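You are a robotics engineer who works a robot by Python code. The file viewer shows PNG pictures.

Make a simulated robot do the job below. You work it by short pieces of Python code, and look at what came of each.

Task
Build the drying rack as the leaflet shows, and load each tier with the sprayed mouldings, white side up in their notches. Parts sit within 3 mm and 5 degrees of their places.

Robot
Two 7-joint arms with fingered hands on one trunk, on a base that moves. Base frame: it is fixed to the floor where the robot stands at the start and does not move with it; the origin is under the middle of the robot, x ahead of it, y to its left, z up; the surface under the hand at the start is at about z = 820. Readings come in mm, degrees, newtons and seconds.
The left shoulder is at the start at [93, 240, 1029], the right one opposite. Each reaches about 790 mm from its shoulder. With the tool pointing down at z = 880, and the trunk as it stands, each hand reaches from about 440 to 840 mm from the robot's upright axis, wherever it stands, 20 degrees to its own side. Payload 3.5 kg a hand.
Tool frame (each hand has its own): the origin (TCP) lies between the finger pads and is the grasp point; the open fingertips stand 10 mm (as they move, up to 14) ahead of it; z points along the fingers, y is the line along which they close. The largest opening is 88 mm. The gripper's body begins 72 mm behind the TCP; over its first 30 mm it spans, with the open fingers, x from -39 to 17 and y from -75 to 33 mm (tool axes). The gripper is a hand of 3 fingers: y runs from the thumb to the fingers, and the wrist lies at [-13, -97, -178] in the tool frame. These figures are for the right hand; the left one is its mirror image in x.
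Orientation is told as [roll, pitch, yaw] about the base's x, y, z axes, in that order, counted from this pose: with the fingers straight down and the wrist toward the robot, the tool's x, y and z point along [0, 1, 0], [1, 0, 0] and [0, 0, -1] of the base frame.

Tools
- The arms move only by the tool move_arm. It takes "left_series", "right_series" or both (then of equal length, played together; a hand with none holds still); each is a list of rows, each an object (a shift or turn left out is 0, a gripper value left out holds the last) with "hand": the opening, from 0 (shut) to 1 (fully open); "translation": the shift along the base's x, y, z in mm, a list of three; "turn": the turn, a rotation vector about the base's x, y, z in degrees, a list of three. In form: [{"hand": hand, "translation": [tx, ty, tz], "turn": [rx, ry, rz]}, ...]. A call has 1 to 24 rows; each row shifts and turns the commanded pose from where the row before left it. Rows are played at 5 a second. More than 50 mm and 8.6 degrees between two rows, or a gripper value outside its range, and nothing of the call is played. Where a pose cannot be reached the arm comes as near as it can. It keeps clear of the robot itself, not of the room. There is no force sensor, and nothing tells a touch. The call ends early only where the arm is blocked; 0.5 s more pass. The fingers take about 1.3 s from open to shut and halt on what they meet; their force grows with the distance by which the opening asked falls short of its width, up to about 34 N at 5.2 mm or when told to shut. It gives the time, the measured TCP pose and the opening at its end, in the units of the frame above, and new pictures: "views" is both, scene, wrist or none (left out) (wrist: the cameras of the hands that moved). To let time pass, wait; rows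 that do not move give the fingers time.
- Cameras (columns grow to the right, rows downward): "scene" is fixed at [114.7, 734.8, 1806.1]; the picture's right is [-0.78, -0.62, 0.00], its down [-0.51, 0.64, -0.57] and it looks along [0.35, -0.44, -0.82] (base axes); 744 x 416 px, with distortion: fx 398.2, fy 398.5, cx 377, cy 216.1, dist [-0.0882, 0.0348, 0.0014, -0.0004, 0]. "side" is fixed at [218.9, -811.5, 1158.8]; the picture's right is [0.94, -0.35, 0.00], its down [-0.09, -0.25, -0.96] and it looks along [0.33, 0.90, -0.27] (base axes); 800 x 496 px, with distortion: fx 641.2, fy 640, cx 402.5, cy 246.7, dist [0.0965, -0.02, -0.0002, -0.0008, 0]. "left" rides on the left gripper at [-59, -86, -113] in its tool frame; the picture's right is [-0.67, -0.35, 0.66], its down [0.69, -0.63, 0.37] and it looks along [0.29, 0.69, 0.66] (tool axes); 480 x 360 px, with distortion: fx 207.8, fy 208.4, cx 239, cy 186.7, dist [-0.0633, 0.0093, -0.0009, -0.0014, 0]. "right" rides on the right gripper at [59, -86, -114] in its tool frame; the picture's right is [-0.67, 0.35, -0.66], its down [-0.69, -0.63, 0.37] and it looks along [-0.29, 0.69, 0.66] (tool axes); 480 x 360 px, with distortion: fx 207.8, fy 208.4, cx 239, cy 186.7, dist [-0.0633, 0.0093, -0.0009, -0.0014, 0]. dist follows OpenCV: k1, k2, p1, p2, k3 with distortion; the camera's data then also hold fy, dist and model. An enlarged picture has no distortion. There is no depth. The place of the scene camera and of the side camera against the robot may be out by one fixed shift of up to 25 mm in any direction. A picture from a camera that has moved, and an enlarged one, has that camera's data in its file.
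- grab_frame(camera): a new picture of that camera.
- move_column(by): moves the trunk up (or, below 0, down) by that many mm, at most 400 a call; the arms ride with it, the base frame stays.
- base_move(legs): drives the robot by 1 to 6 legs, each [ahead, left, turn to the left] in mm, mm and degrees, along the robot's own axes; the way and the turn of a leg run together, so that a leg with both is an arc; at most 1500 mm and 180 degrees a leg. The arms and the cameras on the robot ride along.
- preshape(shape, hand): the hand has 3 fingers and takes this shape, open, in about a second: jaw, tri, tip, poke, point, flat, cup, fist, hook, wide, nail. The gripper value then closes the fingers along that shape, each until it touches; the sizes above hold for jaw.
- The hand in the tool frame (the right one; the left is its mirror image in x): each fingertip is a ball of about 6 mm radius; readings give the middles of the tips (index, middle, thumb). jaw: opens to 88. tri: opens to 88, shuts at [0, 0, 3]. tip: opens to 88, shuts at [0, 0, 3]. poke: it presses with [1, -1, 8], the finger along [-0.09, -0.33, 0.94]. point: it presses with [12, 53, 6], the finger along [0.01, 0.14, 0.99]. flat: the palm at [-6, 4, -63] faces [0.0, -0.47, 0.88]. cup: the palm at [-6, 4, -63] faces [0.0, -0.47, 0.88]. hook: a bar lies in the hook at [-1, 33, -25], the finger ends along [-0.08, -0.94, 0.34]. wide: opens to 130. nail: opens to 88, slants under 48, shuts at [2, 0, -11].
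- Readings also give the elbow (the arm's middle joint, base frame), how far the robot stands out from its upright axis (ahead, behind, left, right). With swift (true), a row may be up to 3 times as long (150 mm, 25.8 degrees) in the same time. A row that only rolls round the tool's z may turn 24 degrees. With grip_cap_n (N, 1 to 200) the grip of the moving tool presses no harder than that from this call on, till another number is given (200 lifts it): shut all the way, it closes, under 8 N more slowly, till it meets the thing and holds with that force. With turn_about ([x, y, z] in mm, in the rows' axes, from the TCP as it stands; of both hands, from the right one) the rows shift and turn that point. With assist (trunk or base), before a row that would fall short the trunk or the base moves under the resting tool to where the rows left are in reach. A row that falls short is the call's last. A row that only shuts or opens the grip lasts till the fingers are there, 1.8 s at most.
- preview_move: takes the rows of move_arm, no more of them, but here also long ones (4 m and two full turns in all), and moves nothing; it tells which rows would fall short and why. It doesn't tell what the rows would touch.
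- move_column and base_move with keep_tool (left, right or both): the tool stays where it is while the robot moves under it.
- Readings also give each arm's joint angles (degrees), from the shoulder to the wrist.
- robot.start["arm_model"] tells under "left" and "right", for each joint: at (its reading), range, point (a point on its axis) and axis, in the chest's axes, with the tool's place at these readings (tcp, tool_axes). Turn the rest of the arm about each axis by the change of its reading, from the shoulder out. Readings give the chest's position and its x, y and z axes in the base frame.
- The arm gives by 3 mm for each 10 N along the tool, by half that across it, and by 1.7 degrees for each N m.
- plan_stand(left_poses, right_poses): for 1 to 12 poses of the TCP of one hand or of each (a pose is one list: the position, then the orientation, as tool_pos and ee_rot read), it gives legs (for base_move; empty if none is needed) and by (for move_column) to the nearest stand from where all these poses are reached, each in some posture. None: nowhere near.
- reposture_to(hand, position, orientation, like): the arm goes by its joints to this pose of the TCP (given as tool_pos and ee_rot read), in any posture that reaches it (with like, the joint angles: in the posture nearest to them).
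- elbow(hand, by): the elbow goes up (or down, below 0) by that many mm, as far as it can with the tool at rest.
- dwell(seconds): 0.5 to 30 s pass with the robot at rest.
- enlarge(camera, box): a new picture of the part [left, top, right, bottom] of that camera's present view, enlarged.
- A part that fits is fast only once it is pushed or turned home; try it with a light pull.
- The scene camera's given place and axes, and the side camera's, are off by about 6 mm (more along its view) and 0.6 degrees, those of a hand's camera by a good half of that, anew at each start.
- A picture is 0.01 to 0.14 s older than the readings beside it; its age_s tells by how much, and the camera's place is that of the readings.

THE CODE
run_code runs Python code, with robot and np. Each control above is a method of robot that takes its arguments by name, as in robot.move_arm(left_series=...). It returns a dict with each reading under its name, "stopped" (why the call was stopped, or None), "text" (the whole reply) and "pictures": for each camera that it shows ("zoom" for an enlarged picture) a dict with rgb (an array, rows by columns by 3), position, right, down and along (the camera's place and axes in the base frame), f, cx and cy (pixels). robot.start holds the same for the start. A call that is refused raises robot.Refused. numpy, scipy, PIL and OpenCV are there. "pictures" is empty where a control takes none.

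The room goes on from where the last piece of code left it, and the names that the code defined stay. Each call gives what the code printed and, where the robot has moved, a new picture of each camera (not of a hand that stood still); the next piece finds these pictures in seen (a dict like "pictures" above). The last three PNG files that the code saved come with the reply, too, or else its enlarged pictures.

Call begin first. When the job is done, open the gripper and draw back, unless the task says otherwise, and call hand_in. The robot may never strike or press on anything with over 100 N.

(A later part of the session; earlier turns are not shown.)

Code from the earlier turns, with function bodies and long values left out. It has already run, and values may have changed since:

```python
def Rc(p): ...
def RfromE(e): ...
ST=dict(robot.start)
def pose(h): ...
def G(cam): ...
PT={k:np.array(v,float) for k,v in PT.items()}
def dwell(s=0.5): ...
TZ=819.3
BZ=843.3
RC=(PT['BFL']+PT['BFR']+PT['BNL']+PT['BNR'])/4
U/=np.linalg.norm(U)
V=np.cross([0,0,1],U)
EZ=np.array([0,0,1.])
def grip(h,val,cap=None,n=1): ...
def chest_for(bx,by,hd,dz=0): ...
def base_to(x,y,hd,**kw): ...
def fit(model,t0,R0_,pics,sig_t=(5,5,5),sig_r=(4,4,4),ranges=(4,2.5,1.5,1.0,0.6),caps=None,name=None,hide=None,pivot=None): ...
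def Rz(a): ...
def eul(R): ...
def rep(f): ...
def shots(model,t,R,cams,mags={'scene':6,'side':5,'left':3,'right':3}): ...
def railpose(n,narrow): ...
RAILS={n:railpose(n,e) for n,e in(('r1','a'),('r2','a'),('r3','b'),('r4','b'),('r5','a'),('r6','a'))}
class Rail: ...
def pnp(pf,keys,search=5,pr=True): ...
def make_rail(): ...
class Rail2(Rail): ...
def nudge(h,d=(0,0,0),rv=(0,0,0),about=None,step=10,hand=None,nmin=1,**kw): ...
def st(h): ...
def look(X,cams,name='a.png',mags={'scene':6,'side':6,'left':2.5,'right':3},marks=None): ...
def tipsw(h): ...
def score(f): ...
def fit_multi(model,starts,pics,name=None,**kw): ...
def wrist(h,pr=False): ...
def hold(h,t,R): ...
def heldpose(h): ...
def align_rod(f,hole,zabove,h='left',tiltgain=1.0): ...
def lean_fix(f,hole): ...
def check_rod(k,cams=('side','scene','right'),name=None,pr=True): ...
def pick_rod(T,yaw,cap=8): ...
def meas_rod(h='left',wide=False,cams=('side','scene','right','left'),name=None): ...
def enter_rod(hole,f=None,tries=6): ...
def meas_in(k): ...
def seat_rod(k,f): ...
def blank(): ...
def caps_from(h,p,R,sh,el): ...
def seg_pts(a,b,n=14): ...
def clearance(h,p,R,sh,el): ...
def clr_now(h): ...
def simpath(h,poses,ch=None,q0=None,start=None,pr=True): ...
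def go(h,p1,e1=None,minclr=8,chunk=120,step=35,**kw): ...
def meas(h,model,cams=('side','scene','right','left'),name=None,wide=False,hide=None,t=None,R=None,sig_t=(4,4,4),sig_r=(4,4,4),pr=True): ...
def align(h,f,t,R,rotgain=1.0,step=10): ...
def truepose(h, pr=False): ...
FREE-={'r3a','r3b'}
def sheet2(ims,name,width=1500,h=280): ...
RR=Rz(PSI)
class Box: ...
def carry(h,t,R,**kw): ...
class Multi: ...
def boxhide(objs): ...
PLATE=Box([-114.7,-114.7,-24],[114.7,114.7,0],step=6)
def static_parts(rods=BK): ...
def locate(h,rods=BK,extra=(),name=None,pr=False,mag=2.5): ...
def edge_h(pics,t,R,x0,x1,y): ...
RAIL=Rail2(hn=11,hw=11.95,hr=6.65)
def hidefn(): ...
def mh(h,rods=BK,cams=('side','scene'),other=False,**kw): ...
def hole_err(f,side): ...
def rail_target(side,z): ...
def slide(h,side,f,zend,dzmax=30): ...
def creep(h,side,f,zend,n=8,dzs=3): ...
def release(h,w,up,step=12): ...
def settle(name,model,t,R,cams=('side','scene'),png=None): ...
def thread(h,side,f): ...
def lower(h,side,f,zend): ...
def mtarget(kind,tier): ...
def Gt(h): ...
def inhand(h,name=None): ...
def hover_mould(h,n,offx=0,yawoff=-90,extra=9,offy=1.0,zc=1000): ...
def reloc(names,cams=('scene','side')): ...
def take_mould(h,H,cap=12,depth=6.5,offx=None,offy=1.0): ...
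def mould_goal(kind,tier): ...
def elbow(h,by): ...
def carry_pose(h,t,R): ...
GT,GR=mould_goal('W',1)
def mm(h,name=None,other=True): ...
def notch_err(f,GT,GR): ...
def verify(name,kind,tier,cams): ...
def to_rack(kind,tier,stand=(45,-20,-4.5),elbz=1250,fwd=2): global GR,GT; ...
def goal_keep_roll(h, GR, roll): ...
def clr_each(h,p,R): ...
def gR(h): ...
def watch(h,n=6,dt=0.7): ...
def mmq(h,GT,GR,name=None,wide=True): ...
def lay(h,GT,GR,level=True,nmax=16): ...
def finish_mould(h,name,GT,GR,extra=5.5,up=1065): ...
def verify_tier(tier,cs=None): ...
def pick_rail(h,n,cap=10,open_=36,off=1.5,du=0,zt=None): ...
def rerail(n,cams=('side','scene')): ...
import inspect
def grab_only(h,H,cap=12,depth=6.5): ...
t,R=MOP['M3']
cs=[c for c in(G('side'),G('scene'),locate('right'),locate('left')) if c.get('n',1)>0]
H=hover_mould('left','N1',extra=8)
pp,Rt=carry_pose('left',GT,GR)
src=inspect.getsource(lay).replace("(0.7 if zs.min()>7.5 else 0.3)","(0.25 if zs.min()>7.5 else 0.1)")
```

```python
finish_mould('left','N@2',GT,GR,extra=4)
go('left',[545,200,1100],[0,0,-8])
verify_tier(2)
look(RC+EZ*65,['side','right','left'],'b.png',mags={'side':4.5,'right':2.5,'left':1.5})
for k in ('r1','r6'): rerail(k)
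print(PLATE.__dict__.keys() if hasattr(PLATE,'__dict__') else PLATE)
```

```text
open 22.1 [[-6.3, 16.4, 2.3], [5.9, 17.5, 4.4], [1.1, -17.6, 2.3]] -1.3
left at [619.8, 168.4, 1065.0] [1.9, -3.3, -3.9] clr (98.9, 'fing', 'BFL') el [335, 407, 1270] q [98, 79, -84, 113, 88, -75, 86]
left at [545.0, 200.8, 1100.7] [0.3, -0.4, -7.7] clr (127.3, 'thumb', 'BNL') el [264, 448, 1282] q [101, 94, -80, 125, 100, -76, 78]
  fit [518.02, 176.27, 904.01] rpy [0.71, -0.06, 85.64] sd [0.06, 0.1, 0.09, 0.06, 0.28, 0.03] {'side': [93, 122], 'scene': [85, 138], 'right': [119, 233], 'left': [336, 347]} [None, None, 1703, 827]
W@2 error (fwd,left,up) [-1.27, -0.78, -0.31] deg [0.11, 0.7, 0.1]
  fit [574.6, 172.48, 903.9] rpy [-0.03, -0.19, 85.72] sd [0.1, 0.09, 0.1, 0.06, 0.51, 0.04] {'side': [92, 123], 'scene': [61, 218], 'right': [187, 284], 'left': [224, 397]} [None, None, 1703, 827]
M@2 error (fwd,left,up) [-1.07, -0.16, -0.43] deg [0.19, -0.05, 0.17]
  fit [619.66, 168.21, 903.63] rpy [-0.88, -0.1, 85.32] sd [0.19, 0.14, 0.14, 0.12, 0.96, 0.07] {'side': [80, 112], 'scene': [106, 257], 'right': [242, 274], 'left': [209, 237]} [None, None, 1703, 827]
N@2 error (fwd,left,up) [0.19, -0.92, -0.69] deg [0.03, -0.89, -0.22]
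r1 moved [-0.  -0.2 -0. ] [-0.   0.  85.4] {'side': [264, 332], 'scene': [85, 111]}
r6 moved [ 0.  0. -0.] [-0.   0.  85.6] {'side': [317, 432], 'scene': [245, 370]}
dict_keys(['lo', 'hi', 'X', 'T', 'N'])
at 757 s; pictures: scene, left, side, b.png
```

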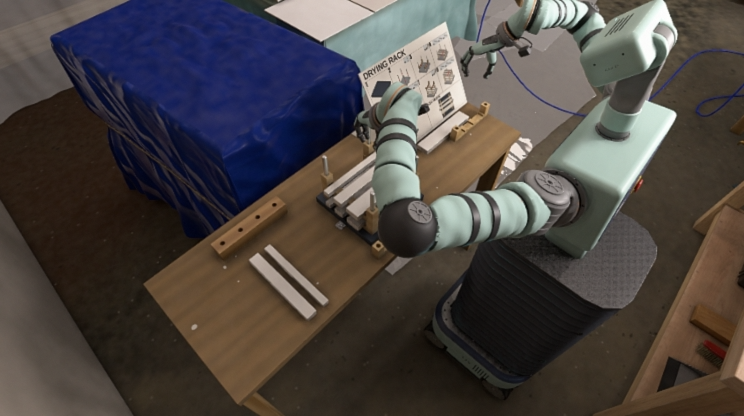

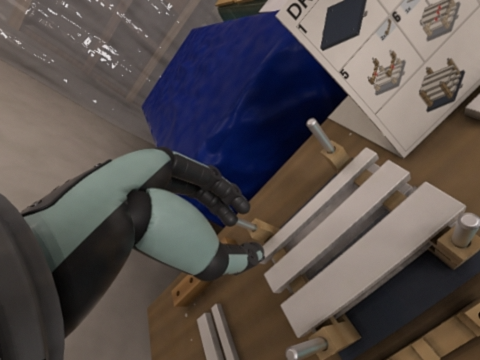

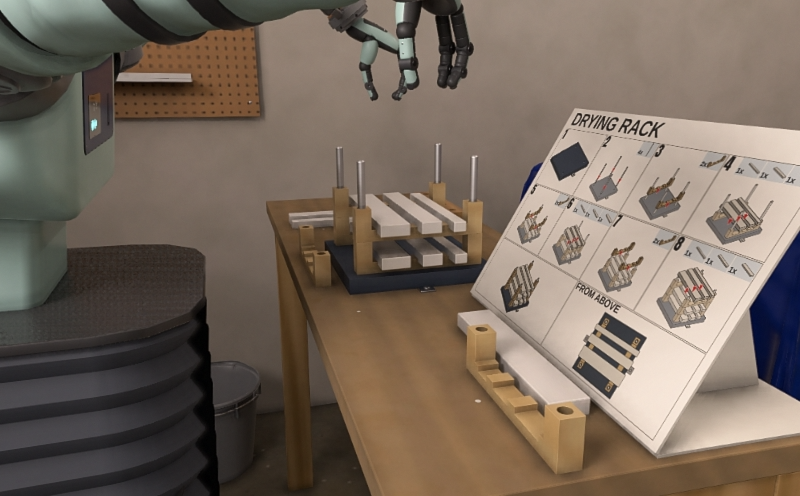

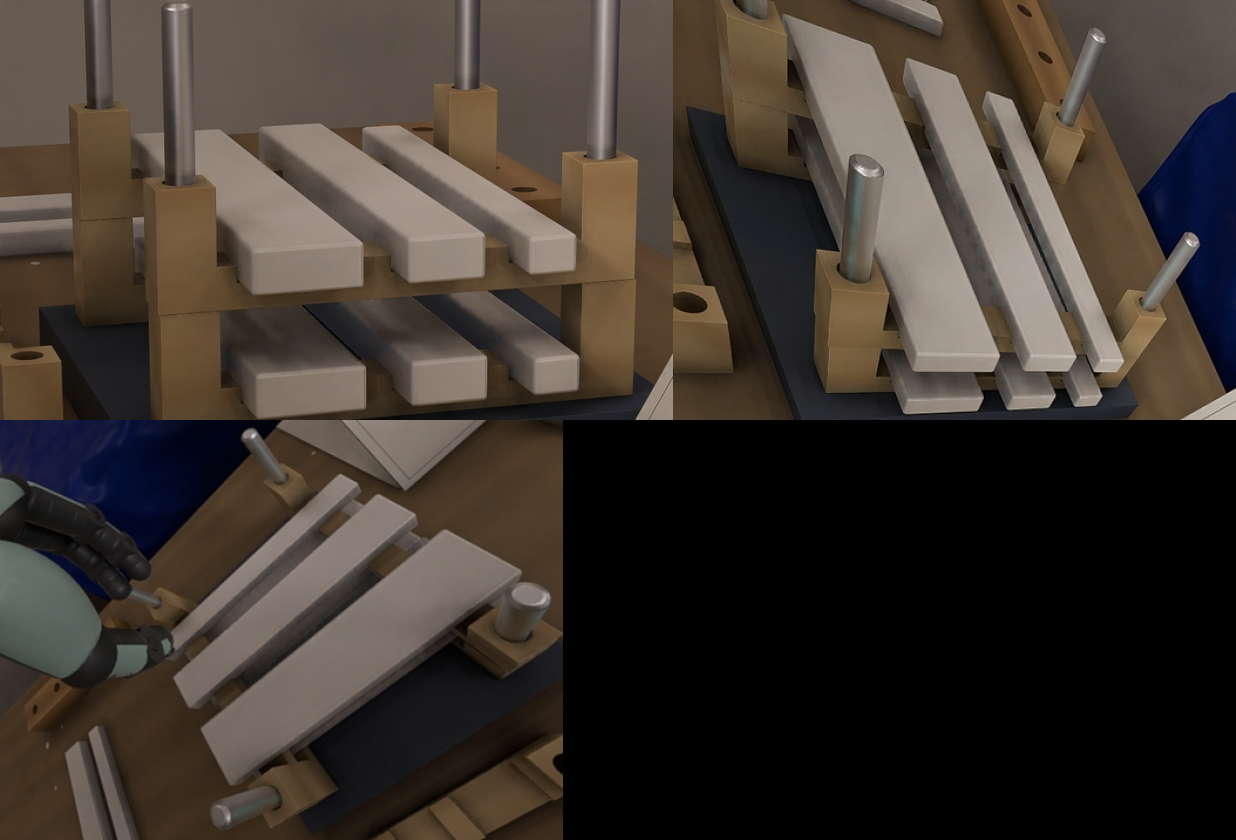

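```python
print(PLATE.lo,PLATE.hi); print(RAIL.lo,RAIL.hi)
go('right',[470,-200,1170],[0,0,25])
t,R=RAILS['r1']; pa=t+R[:,0]*88; pb=pa+V*135; pc=t+V*135; print(pa,pb,pc)
for stand in[(20,100),(20,160),(20,220),(20,280),(35,200)]:
    ch=chest_for(stand[0],stand[1],-4.7); print(stand)
    simpath('left',[[pa[0],pa[1]+40,1080,0,0,-94.6],[pa[0],pa[1],861,0,0,-94.6],[pb[0],pb[1],861,0,0,-94.6],[pb[0],pb[1],950,0,0,-94.6],[pc[0],pc[1]+30,950,0,0,-4.6],[pc[0],pc[1],830,0,0,-4.6]],ch=ch)
```

```text
[-114.7 -114.7  -24. ] [114.7 114.7   0. ]
Traceback (most recent call last):
  File "code116", line 1, in <module>
    print(PLATE.lo,PLATE.hi); print(RAIL.lo,RAIL.hi)
                                    ^^^^^^^
AttributeError: 'Rail2' object has no attribute 'lo'
at 757 s; pictures: none, as the robot has not moved
```

```python
go('right',[470,-200,1170],[0,0,25])
t,R=RAILS['r1']; pa=t+R[:,0]*88; pb=pa+V*135; pc=t+V*135; print(pa,pb,pc)
for stand in[(20,100),(20,160),(20,220),(20,280),(35,200)]:
    ch=chest_for(stand[0],stand[1],-4.7); print(stand)
    simpath('left',[[pa[0],pa[1]+40,1080,0,0,-94.6],[pa[0],pa[1],861,0,0,-94.6],[pb[0],pb[1],861,0,0,-94.6],[pb[0],pb[1],950,0,0,-94.6],[pc[0],pc[1]+30,950,0,0,-4.6],[pc[0],pc[1],830,0,0,-4.6]],ch=ch)
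```

```text
right at [472.2, -199.7, 1169.6] [0.0, 0.1, 25.4] clr (243.1, 'fing', 'leaflet') el [300, -503, 1243] q [88, 69, -42, 124, 119, -103, 79]
[428.  305.3 819.3] [438.5 439.9 819.3] [431.5 352.2 819.3]
(20, 100)
   [428, 345, 1080] -94 err 0 marg 3 clr 95 fing BNL [89, 98, -76, 113, 161, -80, -41] el [208, 598, 1267]
   [428, 305, 861] -94 err 0 marg 6 clr 31 palm BNL [68, 80, -86, 111, 134, -46, -57] el [271, 579, 1178]
   [439, 440, 861] -94 err 0 marg 9 clr 37 fing BNL [59, 90, -81, 96, 155, -63, -80] el [225, 605, 1190]
   [439, 440, 950] -94 err 0 marg 4 clr 123 fing BNL [67, 98, -78, 101, 160, -73, -70] el [201, 610, 1231]
   [431, 382, 950] -4 err 0 marg 3 clr 94 fing BNL [67, 103, -78, 141, 61, -59, 93] el [180, 614, 1245]
   [431, 352, 830] -4 err 0 marg 4 clr 65 fing BNL [54, 83, -83, 132, 36, -64, 109] el [238, 599, 1156]
(20, 160)
   [428, 345, 1080] -94 err 0 marg 10 clr 99 fing BNL [89, 90, -73, 116, 154, -74, -31] el [245, 643, 1260]
   [428, 305, 861] -94 err 0 marg 13 clr 31 palm BNL [68, 72, -83, 112, 122, -45, -41] el [300, 616, 1158]
   [439, 440, 861] -94 err 0 marg 19 clr 37 fing BNL [58, 86, -76, 103, 145, -57, -69] el [239, 659, 1176]
   [439, 440, 950] -94 err 0 marg 13 clr 123 fing BNL [66, 93, -73, 108, 151, -67, -59] el [219, 665, 1219]
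   [431, 382, 950] -4 err 0 marg 3 clr 94 fing BNL [25, 68, -21, 141, 76, -105, 94] el [208, 651, 1062]
   [431, 352, 830] -4 err 0 marg 4 clr 65 fing BNL [17, 53, -34, 131, 47, -94, 86] el [181, 613, 981]
(20, 220)
   [428, 345, 1080] -94 err 0 marg 18 clr 101 fing BNL [90, 81, -70, 117, 146, -70, -20] el [286, 678, 1253]
   [428, 305, 861] -94 err 0 marg 21 clr 31 palm BNL [69, 63, -81, 111, 111, -46, -27] el [329, 643, 1138]
   [439, 440, 861] -94 err 0 marg 30 clr 37 fing BNL [59, 80, -74, 107, 134, -54, -56] el [261, 705, 1159]
   [439, 440, 950] -94 err 0 marg 22 clr 123 fing BNL [67, 87, -71, 113, 142, -62, -48] el [247, 713, 1204]
   [431, 382, 950] -4 err 0 marg 3 clr 94 fing BNL [43, 63, -40, 141, 77, -114, 110] el [271, 677, 1072]
   [431, 352, 830] -4 err 0 marg 4 clr 65 fing BNL [33, 51, -52, 129, 48, -102, 103] el [246, 645, 994]
(20, 280)
   [428, 345, 1080] -94 err 0 marg 18 clr 101 fing BNL [92, 71, -69, 116, 138, -68, -10] el [326, 701, 1246]
   [428, 305, 861] -94 err 0 marg 27 clr 31 palm BNL [71, 53, -80, 108, 104, -47, -16] el [356, 660, 1120]
   [439, 440, 861] -94 err 0 marg 34 clr 37 fing BNL [61, 72, -74, 109, 123, -51, -42] el [289, 743, 1141]
   [439, 440, 950] -94 err 0 marg 29 clr 123 fing BNL [70, 79, -71, 115, 133, -59, -35] el [281, 752, 1190]
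   [431, 382, 950] -4 err 0 marg 5 clr 94 fing BNL [81, 62, -81, 138, 75, -101, 130] el [347, 684, 1183]
   [431, 352, 830] -4 err 0 marg 7 clr 65 fing BNL [68, 49, -89, 125, 54, -98, 132] el [356, 647, 1092]
(35, 200)
   [428, 345, 1080] -94 err 0 marg 16 clr 100 fing BNL [90, 86, -71, 121, 148, -69, -23] el [278, 672, 1259]
   [428, 305, 861] -94 err 0 marg 19 clr 31 palm BNL [69, 67, -83, 115, 111, -43, -29] el [331, 639, 1148]
   [439, 440, 861] -94 err 0 marg 28 clr 37 fing BNL [58, 84, -76, 109, 136, -52, -60] el [260, 695, 1171]
   [439, 440, 950] -94 err 0 marg 20 clr 123 fing BNL [66, 92, -72, 115, 144, -62, -52] el [242, 702, 1216]
   [431, 382, 950] -4 err 29 marg 3 clr 94 fing BNL [21, 12, -2, 141, 86, -161, 93] el [210, 479, 889]
   [431, 352, 830] -4 err 4 marg 3 clr 65 fing BNL [5, 16, -17, 131, 36, -109, 60] el [121, 509, 875]
at 758 s; pictures: scene, right, side
```

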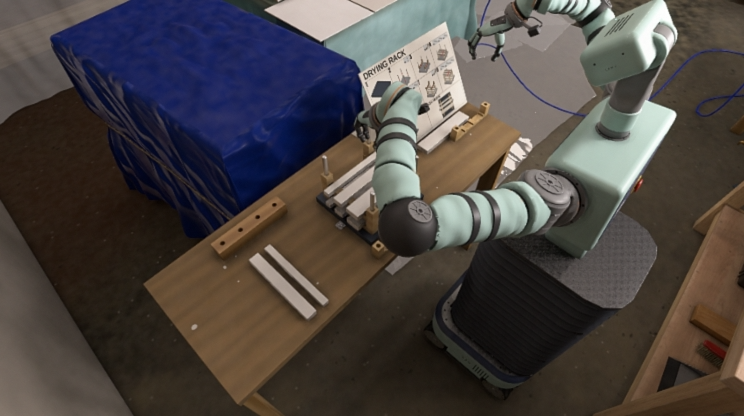

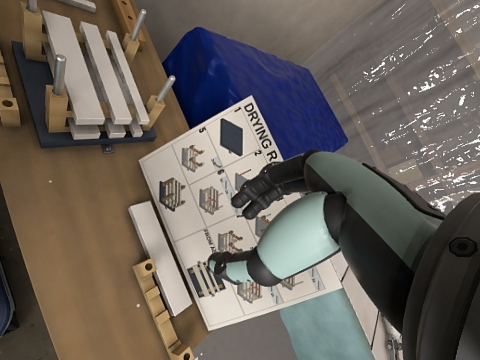

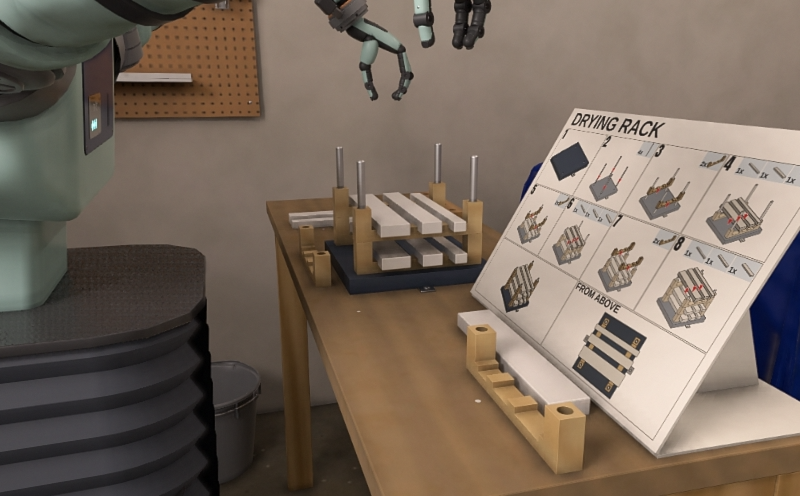

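```python
base_to(22,270,-4.7)
def hover_post(h,n,u,yaw,open_=36,off=1.0,zc=1060,zh=80):
    t,R=RAILS[n]; Rt=RfromE([0,0,yaw]); tg=t+R[:,0]*u+Rt[:,1]*off
    go(h,[tg[0],tg[1],zc],Rt,hand=open_/88); go(h,[tg[0],tg[1],TZ+zh],Rt); dwell(0.5)
    f=meas(None,RAIL,cams=(Gt(h),),t=t,R=R,sig_t=(1.5,1.5,1.5),sig_r=(.2,.2,.6),name='a.png'); d=np.clip(f['t']+f['R'][:,0]*u-t-R[:,0]*u,-3.5,3.5); print('  seen minus map',d.round(1))
    return tg+d*0.85,Rt
go('left',[470,450,1080],[0,0,-94.6])
tg,Rt=hover_post('left','r1',88,-94.6)
look(tg+[0,0,50],['scene','side','left'],'b.png',mags={'scene':8,'side':8,'left':2.5})
```

```text
base [19.5, 269.9, -4.3] L [504.3, 506.3, 1101.5] R [431.9, 106.7, 1170.0]
left at [470.1, 447.4, 1079.6] [-0.1, -0.5, -94.5] clr (155.5, 'fing', 'BNL') el [273, 737, 1248] q [86, 83, -69, 106, 154, -79, -31]
left at [429.4, 306.2, 1058.6] [0.0, 0.2, -94.6] clr (73.4, 'fing', 'BNL') el [340, 666, 1242] q [93, 65, -73, 116, 132, -63, -8]
left at [426.3, 305.0, 901.1] [-0.1, 0.2, -94.6] clr (31.9, 'palm', 'BNL') el [355, 663, 1155] q [78, 58, -81, 114, 109, -49, -14]
  fit [421.72, 219.28, 819.68] rpy [-0.07, 0.18, 85.44] sd [0.08, 0.24, 0.24, 0.09, 0.11, 0.05] {'left': [362, 435]} [None]
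  seen minus map [0.7 1.7 0.1]
at 770 s; pictures: scene, right, left, side, a.png, b.png
```

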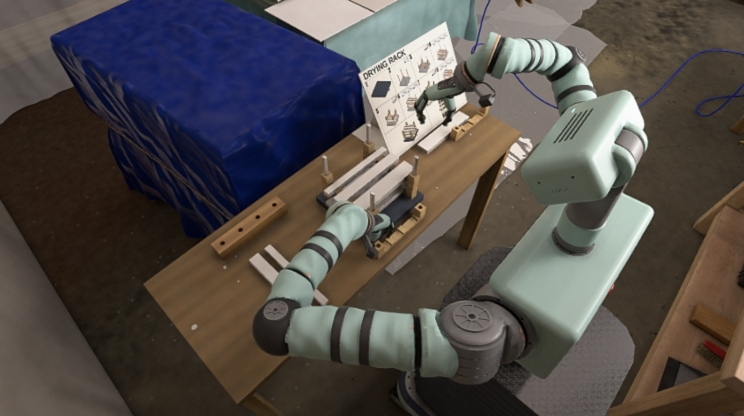

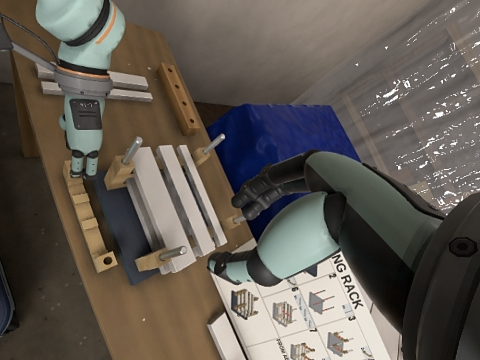

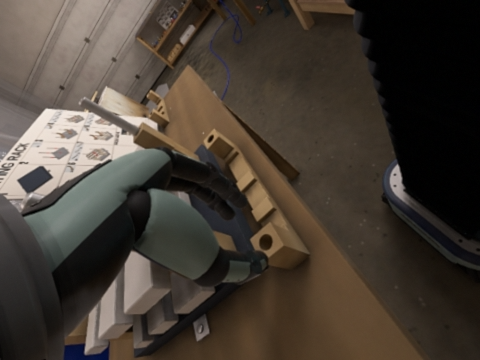

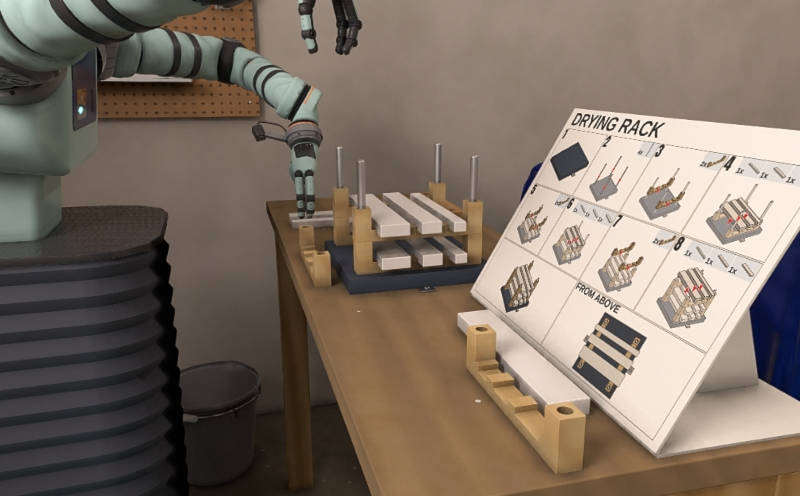

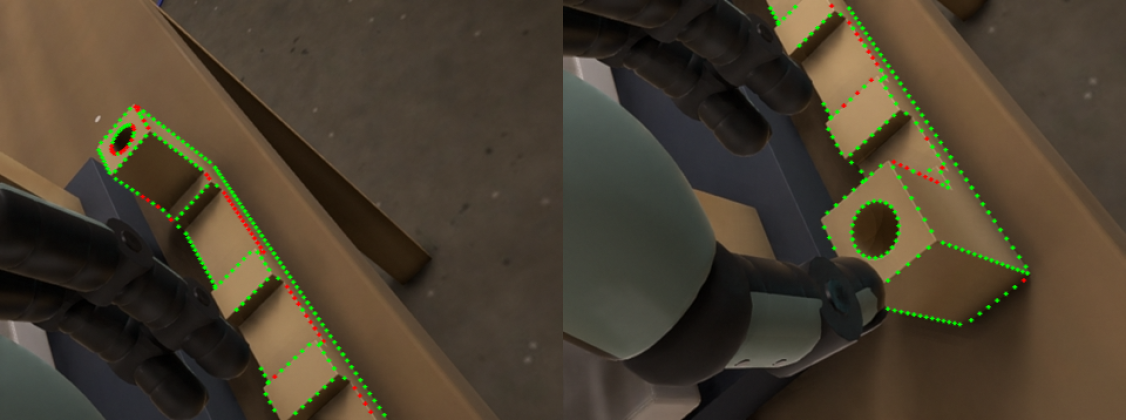

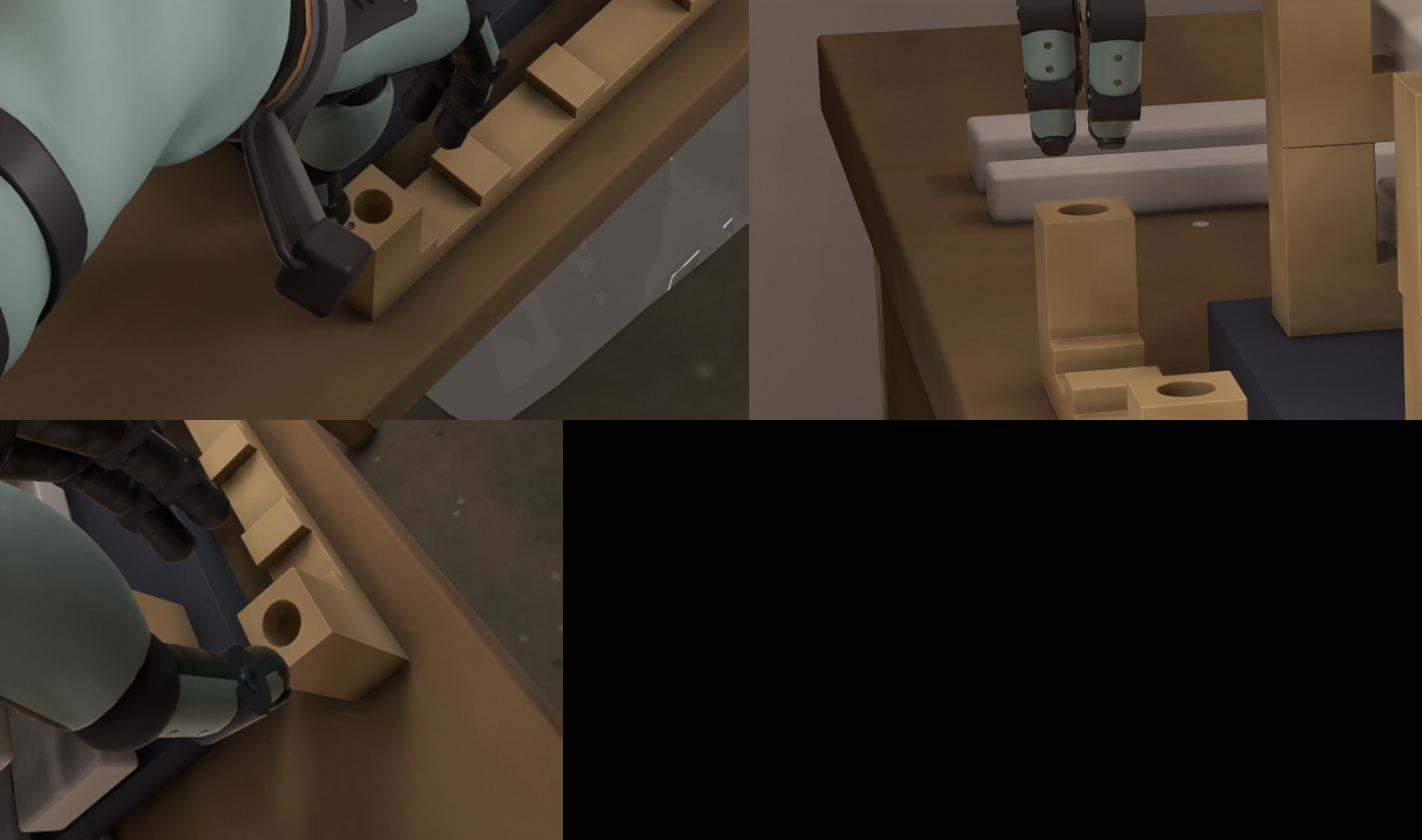

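```python
p,_=pose('left'); nudge('left',[tg[0]-p[0],tg[1]-p[1],-10]); nudge('left',[0,0,TZ+40-p[2]+10],step=6); st('left')
grip('left',0,cap=8); dwell(0.5); st('left'); assert 14<ST['left_gripper_width']<27
def slide_rail(h,n,d,step=6):
    nudge(h,d,step=step); t,R=RAILS[n]; RAILS[n]=(t+np.array(d),R); rerail(n,cams=('side','scene')); st(h)
slide_rail('left','r1',V*40)
look(RAILS['r1'][0]+[0,0,30],['scene','side','right'],'b.png',mags={'scene':6,'side':6,'right':2.5})
```

```text
left [429.4, 305.6, 858.3] [-0.1, 0.2, -94.6] w 35.5 tips [[-8.7, 23.0, 4.1], [6.9, 23.4, 2.6], [-0.1, -25.6, 1.7]] q [73, 56, -82, 110, 105, -46, -17] el [354.3, 656.8, 1129.2]
left [429.5, 305.6, 858.6] [0.0, 0.2, -94.6] w 18.3 tips [[-8.5, 13.7, 3.8], [7.8, 15.5, 2.7], [0.2, -18.7, 1.8]] q [73, 56, -82, 110, 105, -46, -17] el [354.3, 656.8, 1129.2]
r1 moved [-1.8  1.8 -0. ] [-0.  -0.  84.2] {'side': [171, 277], 'scene': [406, 528]}
left [433.2, 345.4, 858.9] [0.0, 0.1, -94.6] w 18.3 tips [[-8.5, 13.7, 3.8], [7.8, 15.5, 2.7], [0.2, -18.7, 1.8]] q [70, 62, -80, 111, 110, -47, -24] el [333.7, 687.5, 1130.4]
at 776 s; pictures: scene, left, side, b.png
```

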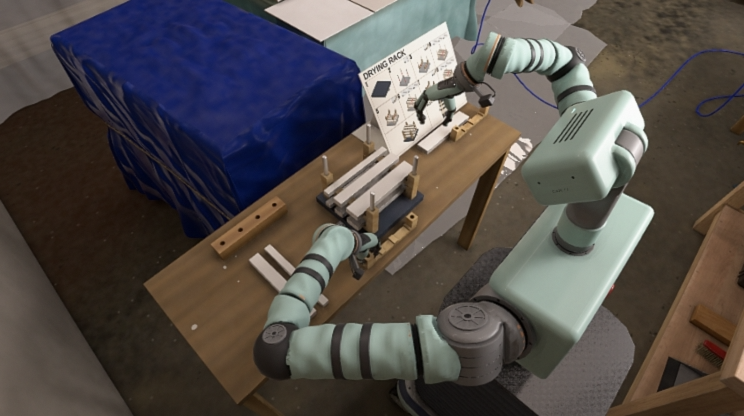

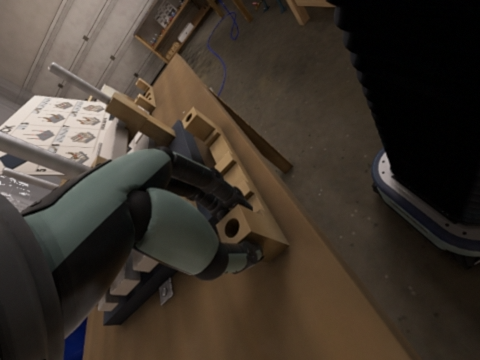

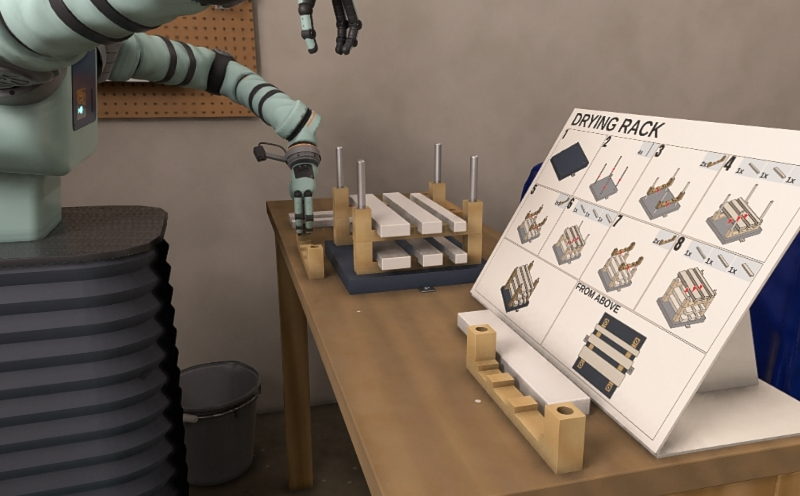

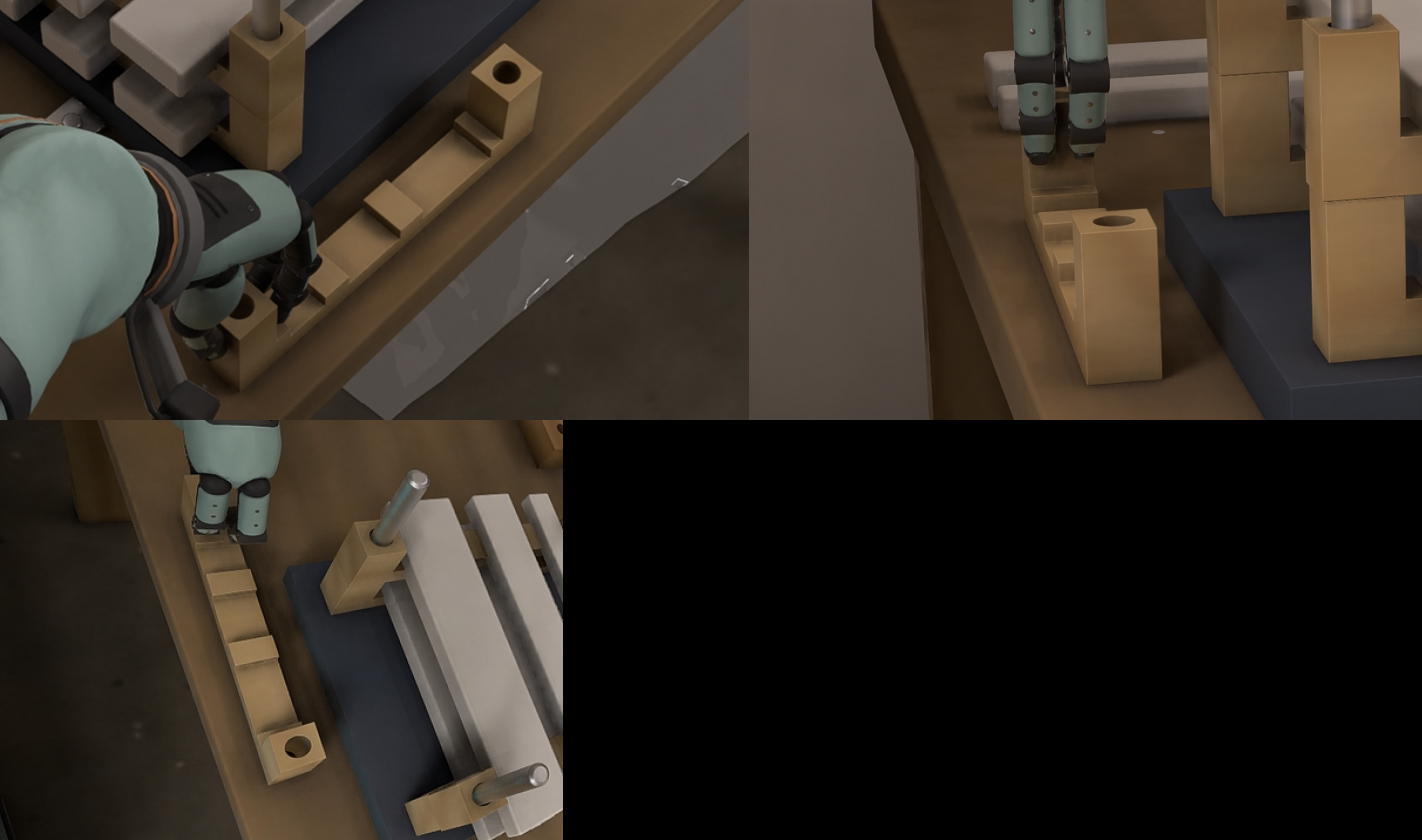

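```python
slide_rail('left','r1',V*48+U*4); slide_rail('left','r1',V*47+U*4)
grip('left',36/88); nudge('left',[0,0,45],step=8); rerail('r1'); print(((RAILS['r1'][0]-RC)@RR).round(1))
def fix_holes(n):
    t,R=RAILS[n]; PT[n+'a']=t+R[:,0]*88+EZ*50; PT[n+'b']=t-R[:,0]*88+EZ*50
print(PT['r1a'],PT['r1b'],FREE); fix_holes('r1'); print(PT['r1a'],PT['r1b'])
t,R=RAILS['r1']; p,_=pose('left')
simpath('left',[[p[0],p[1],930,0,0,-94.6],[t[0],t[1]+30,930,0,0,-5],[t[0],t[1],900,0,0,-5],[t[0],t[1],830,0,0,-5]])
```

```text
r1 moved [-0.5 -0.   0. ] [-0.1 -0.1 83.7] {'side': [198, 259], 'scene': [370, 521]}
left [439.1, 393.0, 859.7] [0.0, 0.1, -94.6] w 18.3 tips [[-8.5, 13.7, 3.8], [7.8, 15.5, 2.7], [0.2, -18.7, 1.8]] q [66, 68, -77, 111, 118, -49, -35] el [307.6, 716.2, 1136.2]
r1 moved [-2.   0.4  0. ] [-0.1 -0.1 82.4] {'side': [210, 258], 'scene': [399, 527]}
left [447.4, 439.0, 858.7] [0.0, 0.1, -94.6] w 18.4 tips [[-8.5, 13.7, 3.8], [7.1, 14.7, 3.9], [0.2, -18.7, 1.8]] q [62, 73, -75, 108, 126, -52, -46] el [284.8, 735.6, 1144.5]
r1 moved [ 0.1  0.1 -0. ] [-0.1 -0.1 82.4] {'side': [251, 319], 'scene': [438, 590]}
[-142.1  169.8  -24. ]
[428.  305.3 869.2] [414.  130.2 869.2] {'r6a', 'r1a', 'r1b', 'r6b'}
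[446.9 441.  869.4] [423.5 266.6 869.2]
   [448, 440, 930] -94 err 0 marg 31 clr 121 fing BNL [68, 78, -72, 112, 133, -59, -40] el [280, 740, 1180]
   [435, 384, 930] -5 err 0 marg 6 clr 95 fing BNL [75, 64, -79, 138, 70, -99, 126] el [335, 687, 1162]
   [435, 354, 900] -5 err 0 marg 9 clr 65 fing BNL [73, 56, -81, 133, 66, -102, 130] el [353, 656, 1134]
   [435, 354, 830] -5 err 0 marg 13 clr 65 fing BNL [65, 51, -86, 126, 52, -96, 128] el [344, 651, 1087]
at 783 s; pictures: scene, left, side, 6112_zoom.png, 6113_zoom.png, 6114_zoom.png
```

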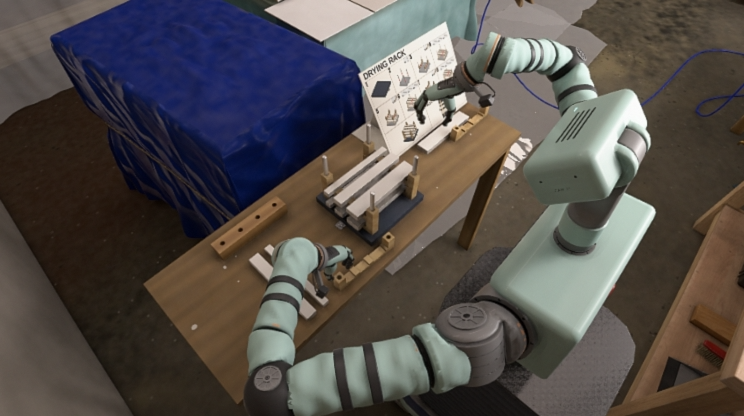

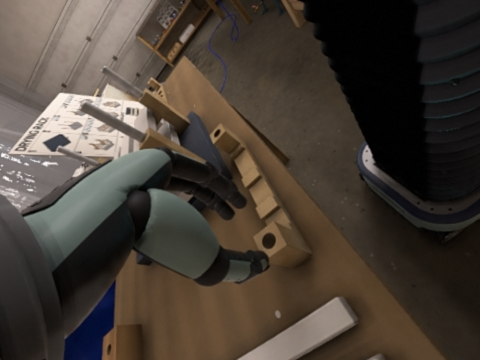

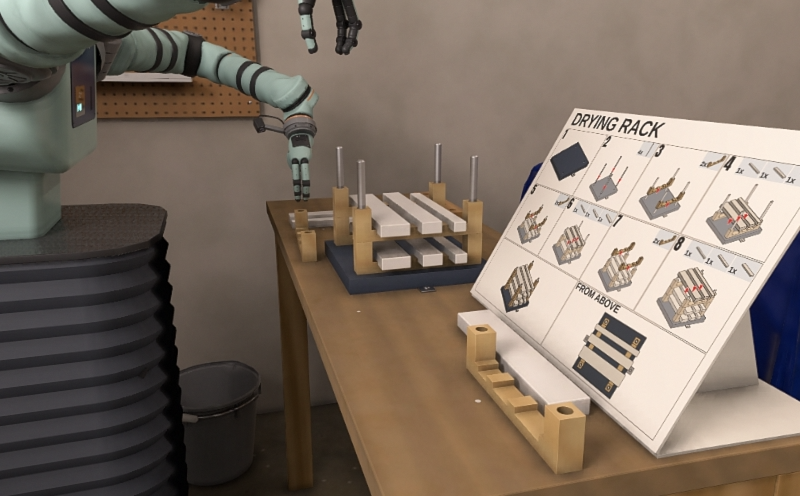

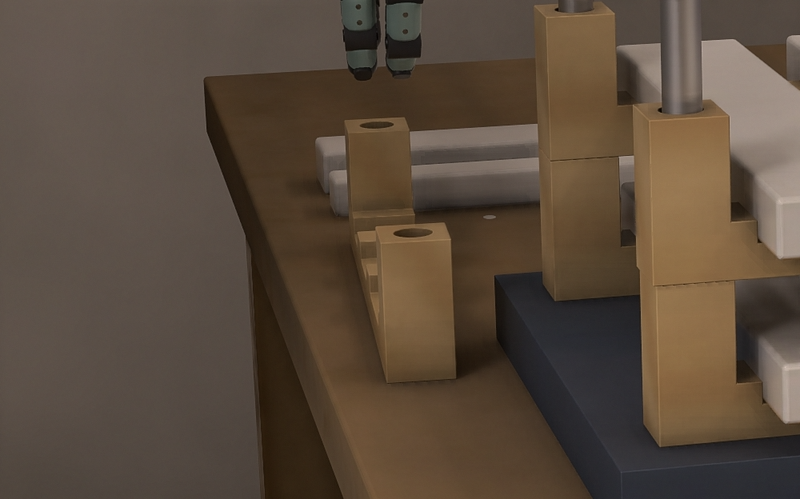

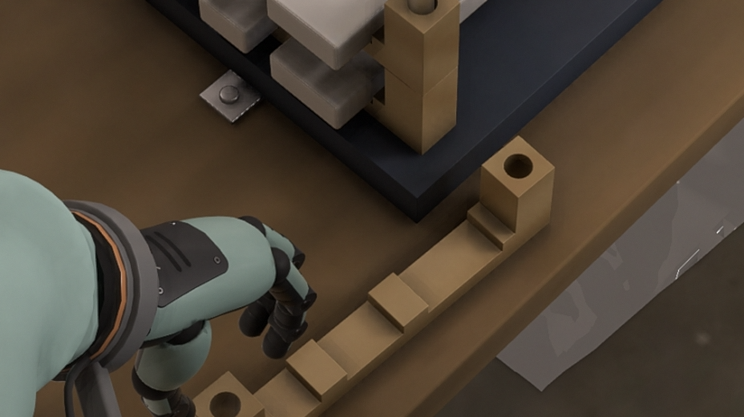

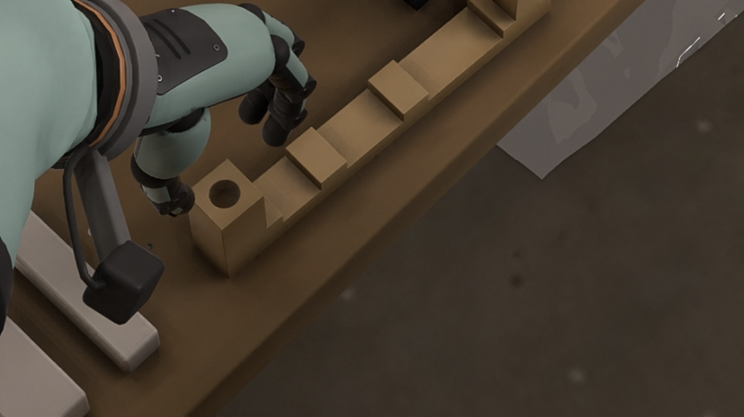

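```python
go('left',[p[0],p[1],935]); go('left',[t[0]+3,t[1]+30,935],[0,0,-7.6])
f=pick_rail('left','r1',cap=10)
```

```text
left at [447.5, 439.0, 934.2] [0.0, 0.2, -94.6] clr (119.6, 'fing', 'BNL') el [275, 742, 1182] q [69, 79, -71, 113, 133, -59, -38]
left at [439.7, 384.8, 935.9] [0.0, 0.0, -7.6] clr (94.3, 'fing', 'BNL') el [332, 691, 1174] q [78, 66, -79, 138, 70, -95, 122]
left at [435.1, 352.6, 935.6] [0.0, 0.0, -7.8] clr (62.6, 'fing', 'BNL') el [358, 660, 1167] q [80, 59, -80, 136, 73, -101, 128]
left at [438.4, 352.9, 862.4] [0.0, 0.0, -7.8] clr (62.5, 'fing', 'BNL') el [347, 658, 1113] q [70, 54, -84, 130, 58, -96, 126]
  fit [435.7, 353.68, 819.64] rpy [-0.18, -0.14, 82.4] sd [0.08, 0.06, 0.11, 0.1, 0.11, 0.07] {'left': [422, 458]} [None]
  seen minus map [ 0.5 -0.1  0.3]
left [437.4, 355.1, 830.4] [0.0, 0.0, -7.8] w 36.3 tips [[-7.3, 24.1, 3.2], [8.0, 24.1, 3.3], [-0.3, -25.8, 2.8]] q [67, 52, -87, 127, 51, -93, 126] el [345.4, 653.9, 1095.2]
  fit [436.27, 354.75, 820.01] rpy [-0.08, -0.09, 82.34] sd [0.09, 0.06, 0.09, 0.08, 0.13, 0.08] {'left': [337, 376]} [None]
  TCP above rail bottom 10.4
left [436.4, 353.9, 830.6] [0.0, 0.1, -7.8] w 21.3 tips [[-6.2, 15.4, 3.5], [7.0, 14.6, 3.2], [0.1, -17.8, 2.2]] q [67, 52, -87, 127, 52, -93, 126] el [345.6, 654.3, 1095.1]
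  fit [435.81, 353.84, 879.32] rpy [0.55, 1.64, 83.13] sd [0.11, 0.06, 0.1, 0.09, 0.19, 0.07] {'left': [324, 368]} [None]
  in hand [ 0.  -1.5 10.3] tips in part frame [[-6.7, -16.7, 6.8], [6.5, -16.2, 7.4], [0.1, 16.1, 9.3]]
at 798 s; pictures: scene, left, side, b.png, a.png
```

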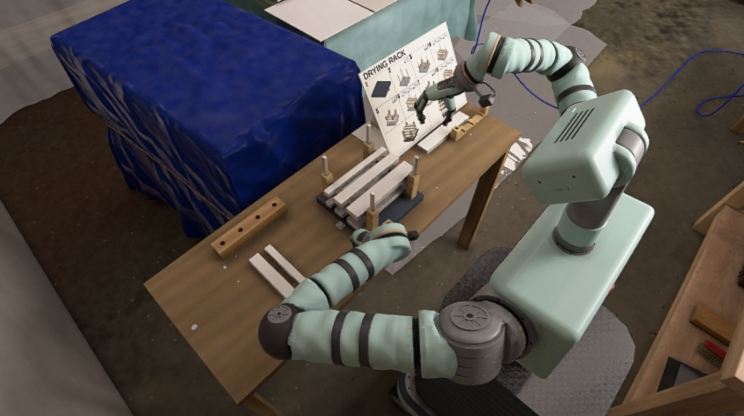

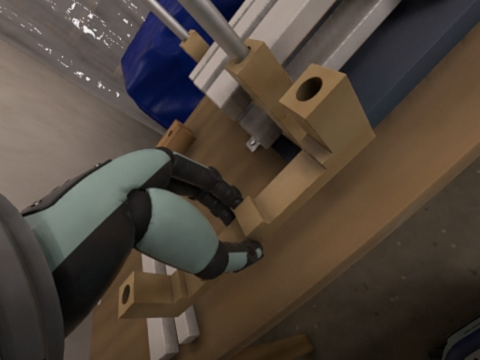

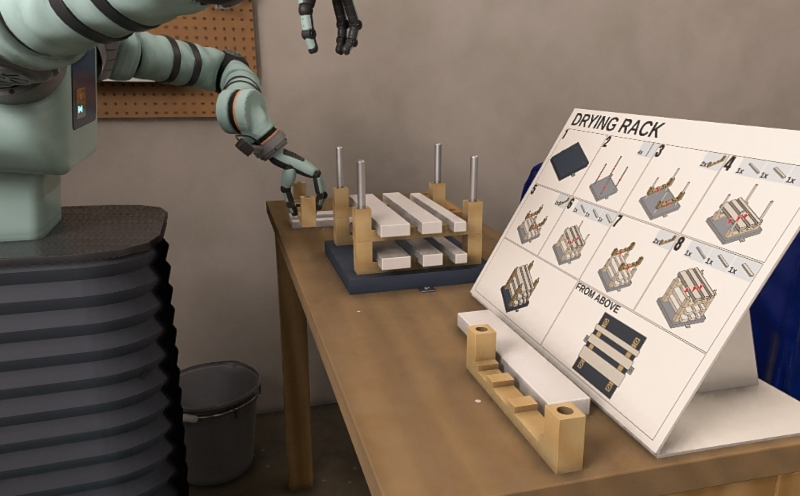

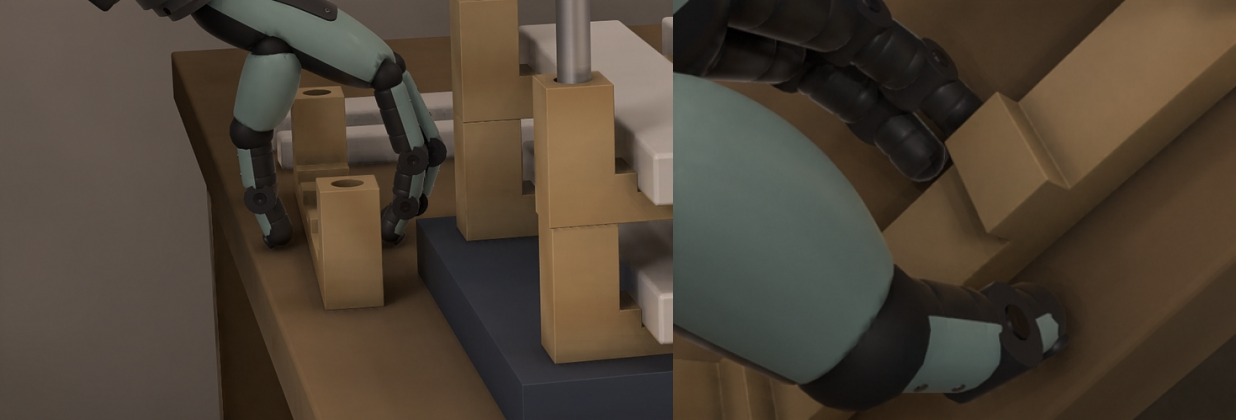

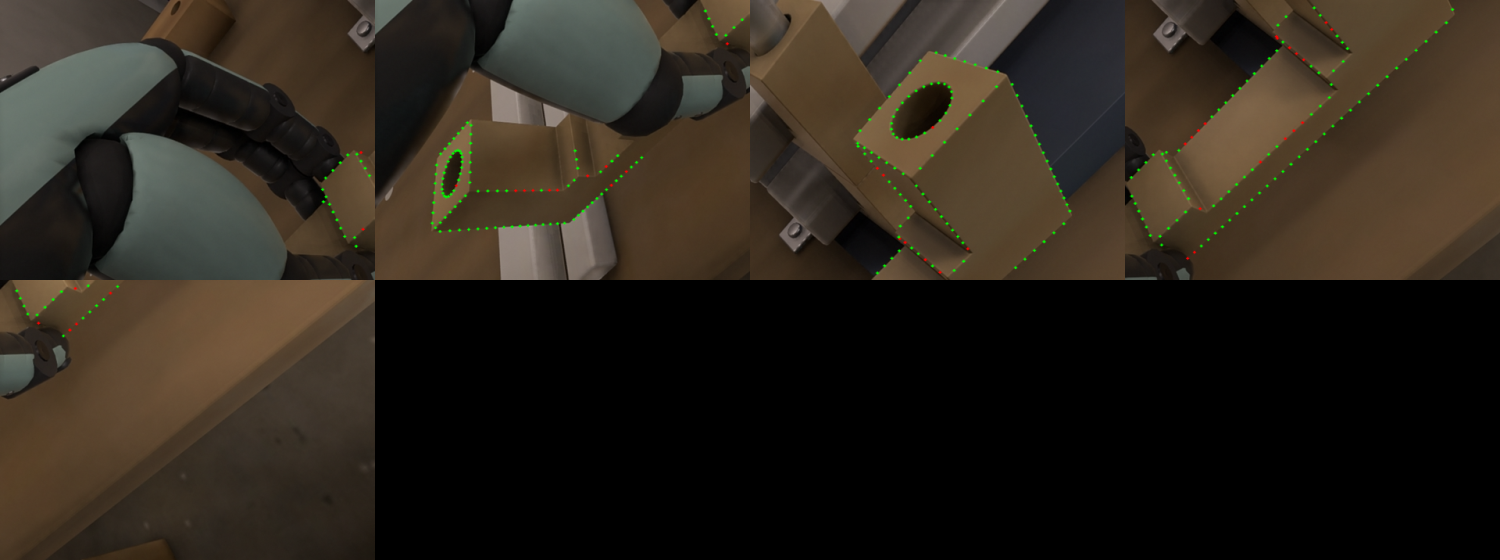

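```python
go('left',[440,410,920],step=20); go('left',[480,470,990],[0,0,-15],step=20); go('left',[500,480,1060],[0,0,-60],step=20); go('left',[520,480,1060],[0,0,-94.5],step=20)
base_to(55,50,-4.7); f=inhand('left')
carry('left',rail_target('L',1034),RR,step=20); f=mh('left',name='a.png')
pp,Rt=carry_pose('left',rail_target('L',BZ+100),RR); simpath('left',[list(pp)+[Rt]])
```

```text
left at [440.1, 409.9, 919.6] [-0.1, 0.0, -7.8] clr (119.3, 'fing', 'BNL') el [313, 714, 1168] q [74, 71, -80, 139, 64, -89, 118]
left at [479.8, 470.3, 990.4] [0.2, -0.1, -14.4] clr (178.2, 'fing', 'BNL') el [252, 755, 1226] q [79, 88, -74, 134, 78, -70, 85]
left at [499.8, 480.6, 1059.4] [-0.2, 0.0, -60.3] clr (182.4, 'fing', 'BNL') el [238, 755, 1244] q [82, 91, -68, 113, 130, -61, -1]
left at [520.0, 479.8, 1060.4] [0.3, 0.0, -94.7] clr (176.8, 'fing', 'BNL') el [292, 727, 1216] q [80, 78, -63, 93, 154, -88, -35]
base [55.1, 48.9, -4.0] L [555.3, 259.5, 1059.1] R [466.9, -115.6, 1169.4]
  fit [555.69, 261.17, 1048.63] rpy [0.92, 0.78, -3.4] sd [0.06, 0.1, 0.1, 0.16, 0.08, 0.07] {'left': [316, 367]} [None]
  in hand [ 0.2 -1.7 10.5] tips in part frame [[-6.9, -16.8, 7.1], [6.6, -17.3, 8.2], [-0.4, 15.5, 8.5]]
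left at [568.5, 257.0, 1045.9] [0.8, -0.6, -95.4] clr (93.1, 'fing', 'BNL') el [338, 500, 1204] q [79, 75, -63, 89, 154, -88, -38]
  fit [569.38, 258.72, 1034.12] rpy [-0.77, 1.24, -4.59] sd [0.05, 0.07, 0.04, 0.13, 0.04, 0.05] {'side': [200, 363], 'scene': [217, 307], 'left': [279, 364]} [None, None, 755]
   [569, 257, 955] -95 err 0 marg 13 clr 62 palm BNL [69, 72, -64, 90, 143, -77, -46] el [341, 501, 1164]
at 810 s; pictures: scene, right, left, side, a.png
```

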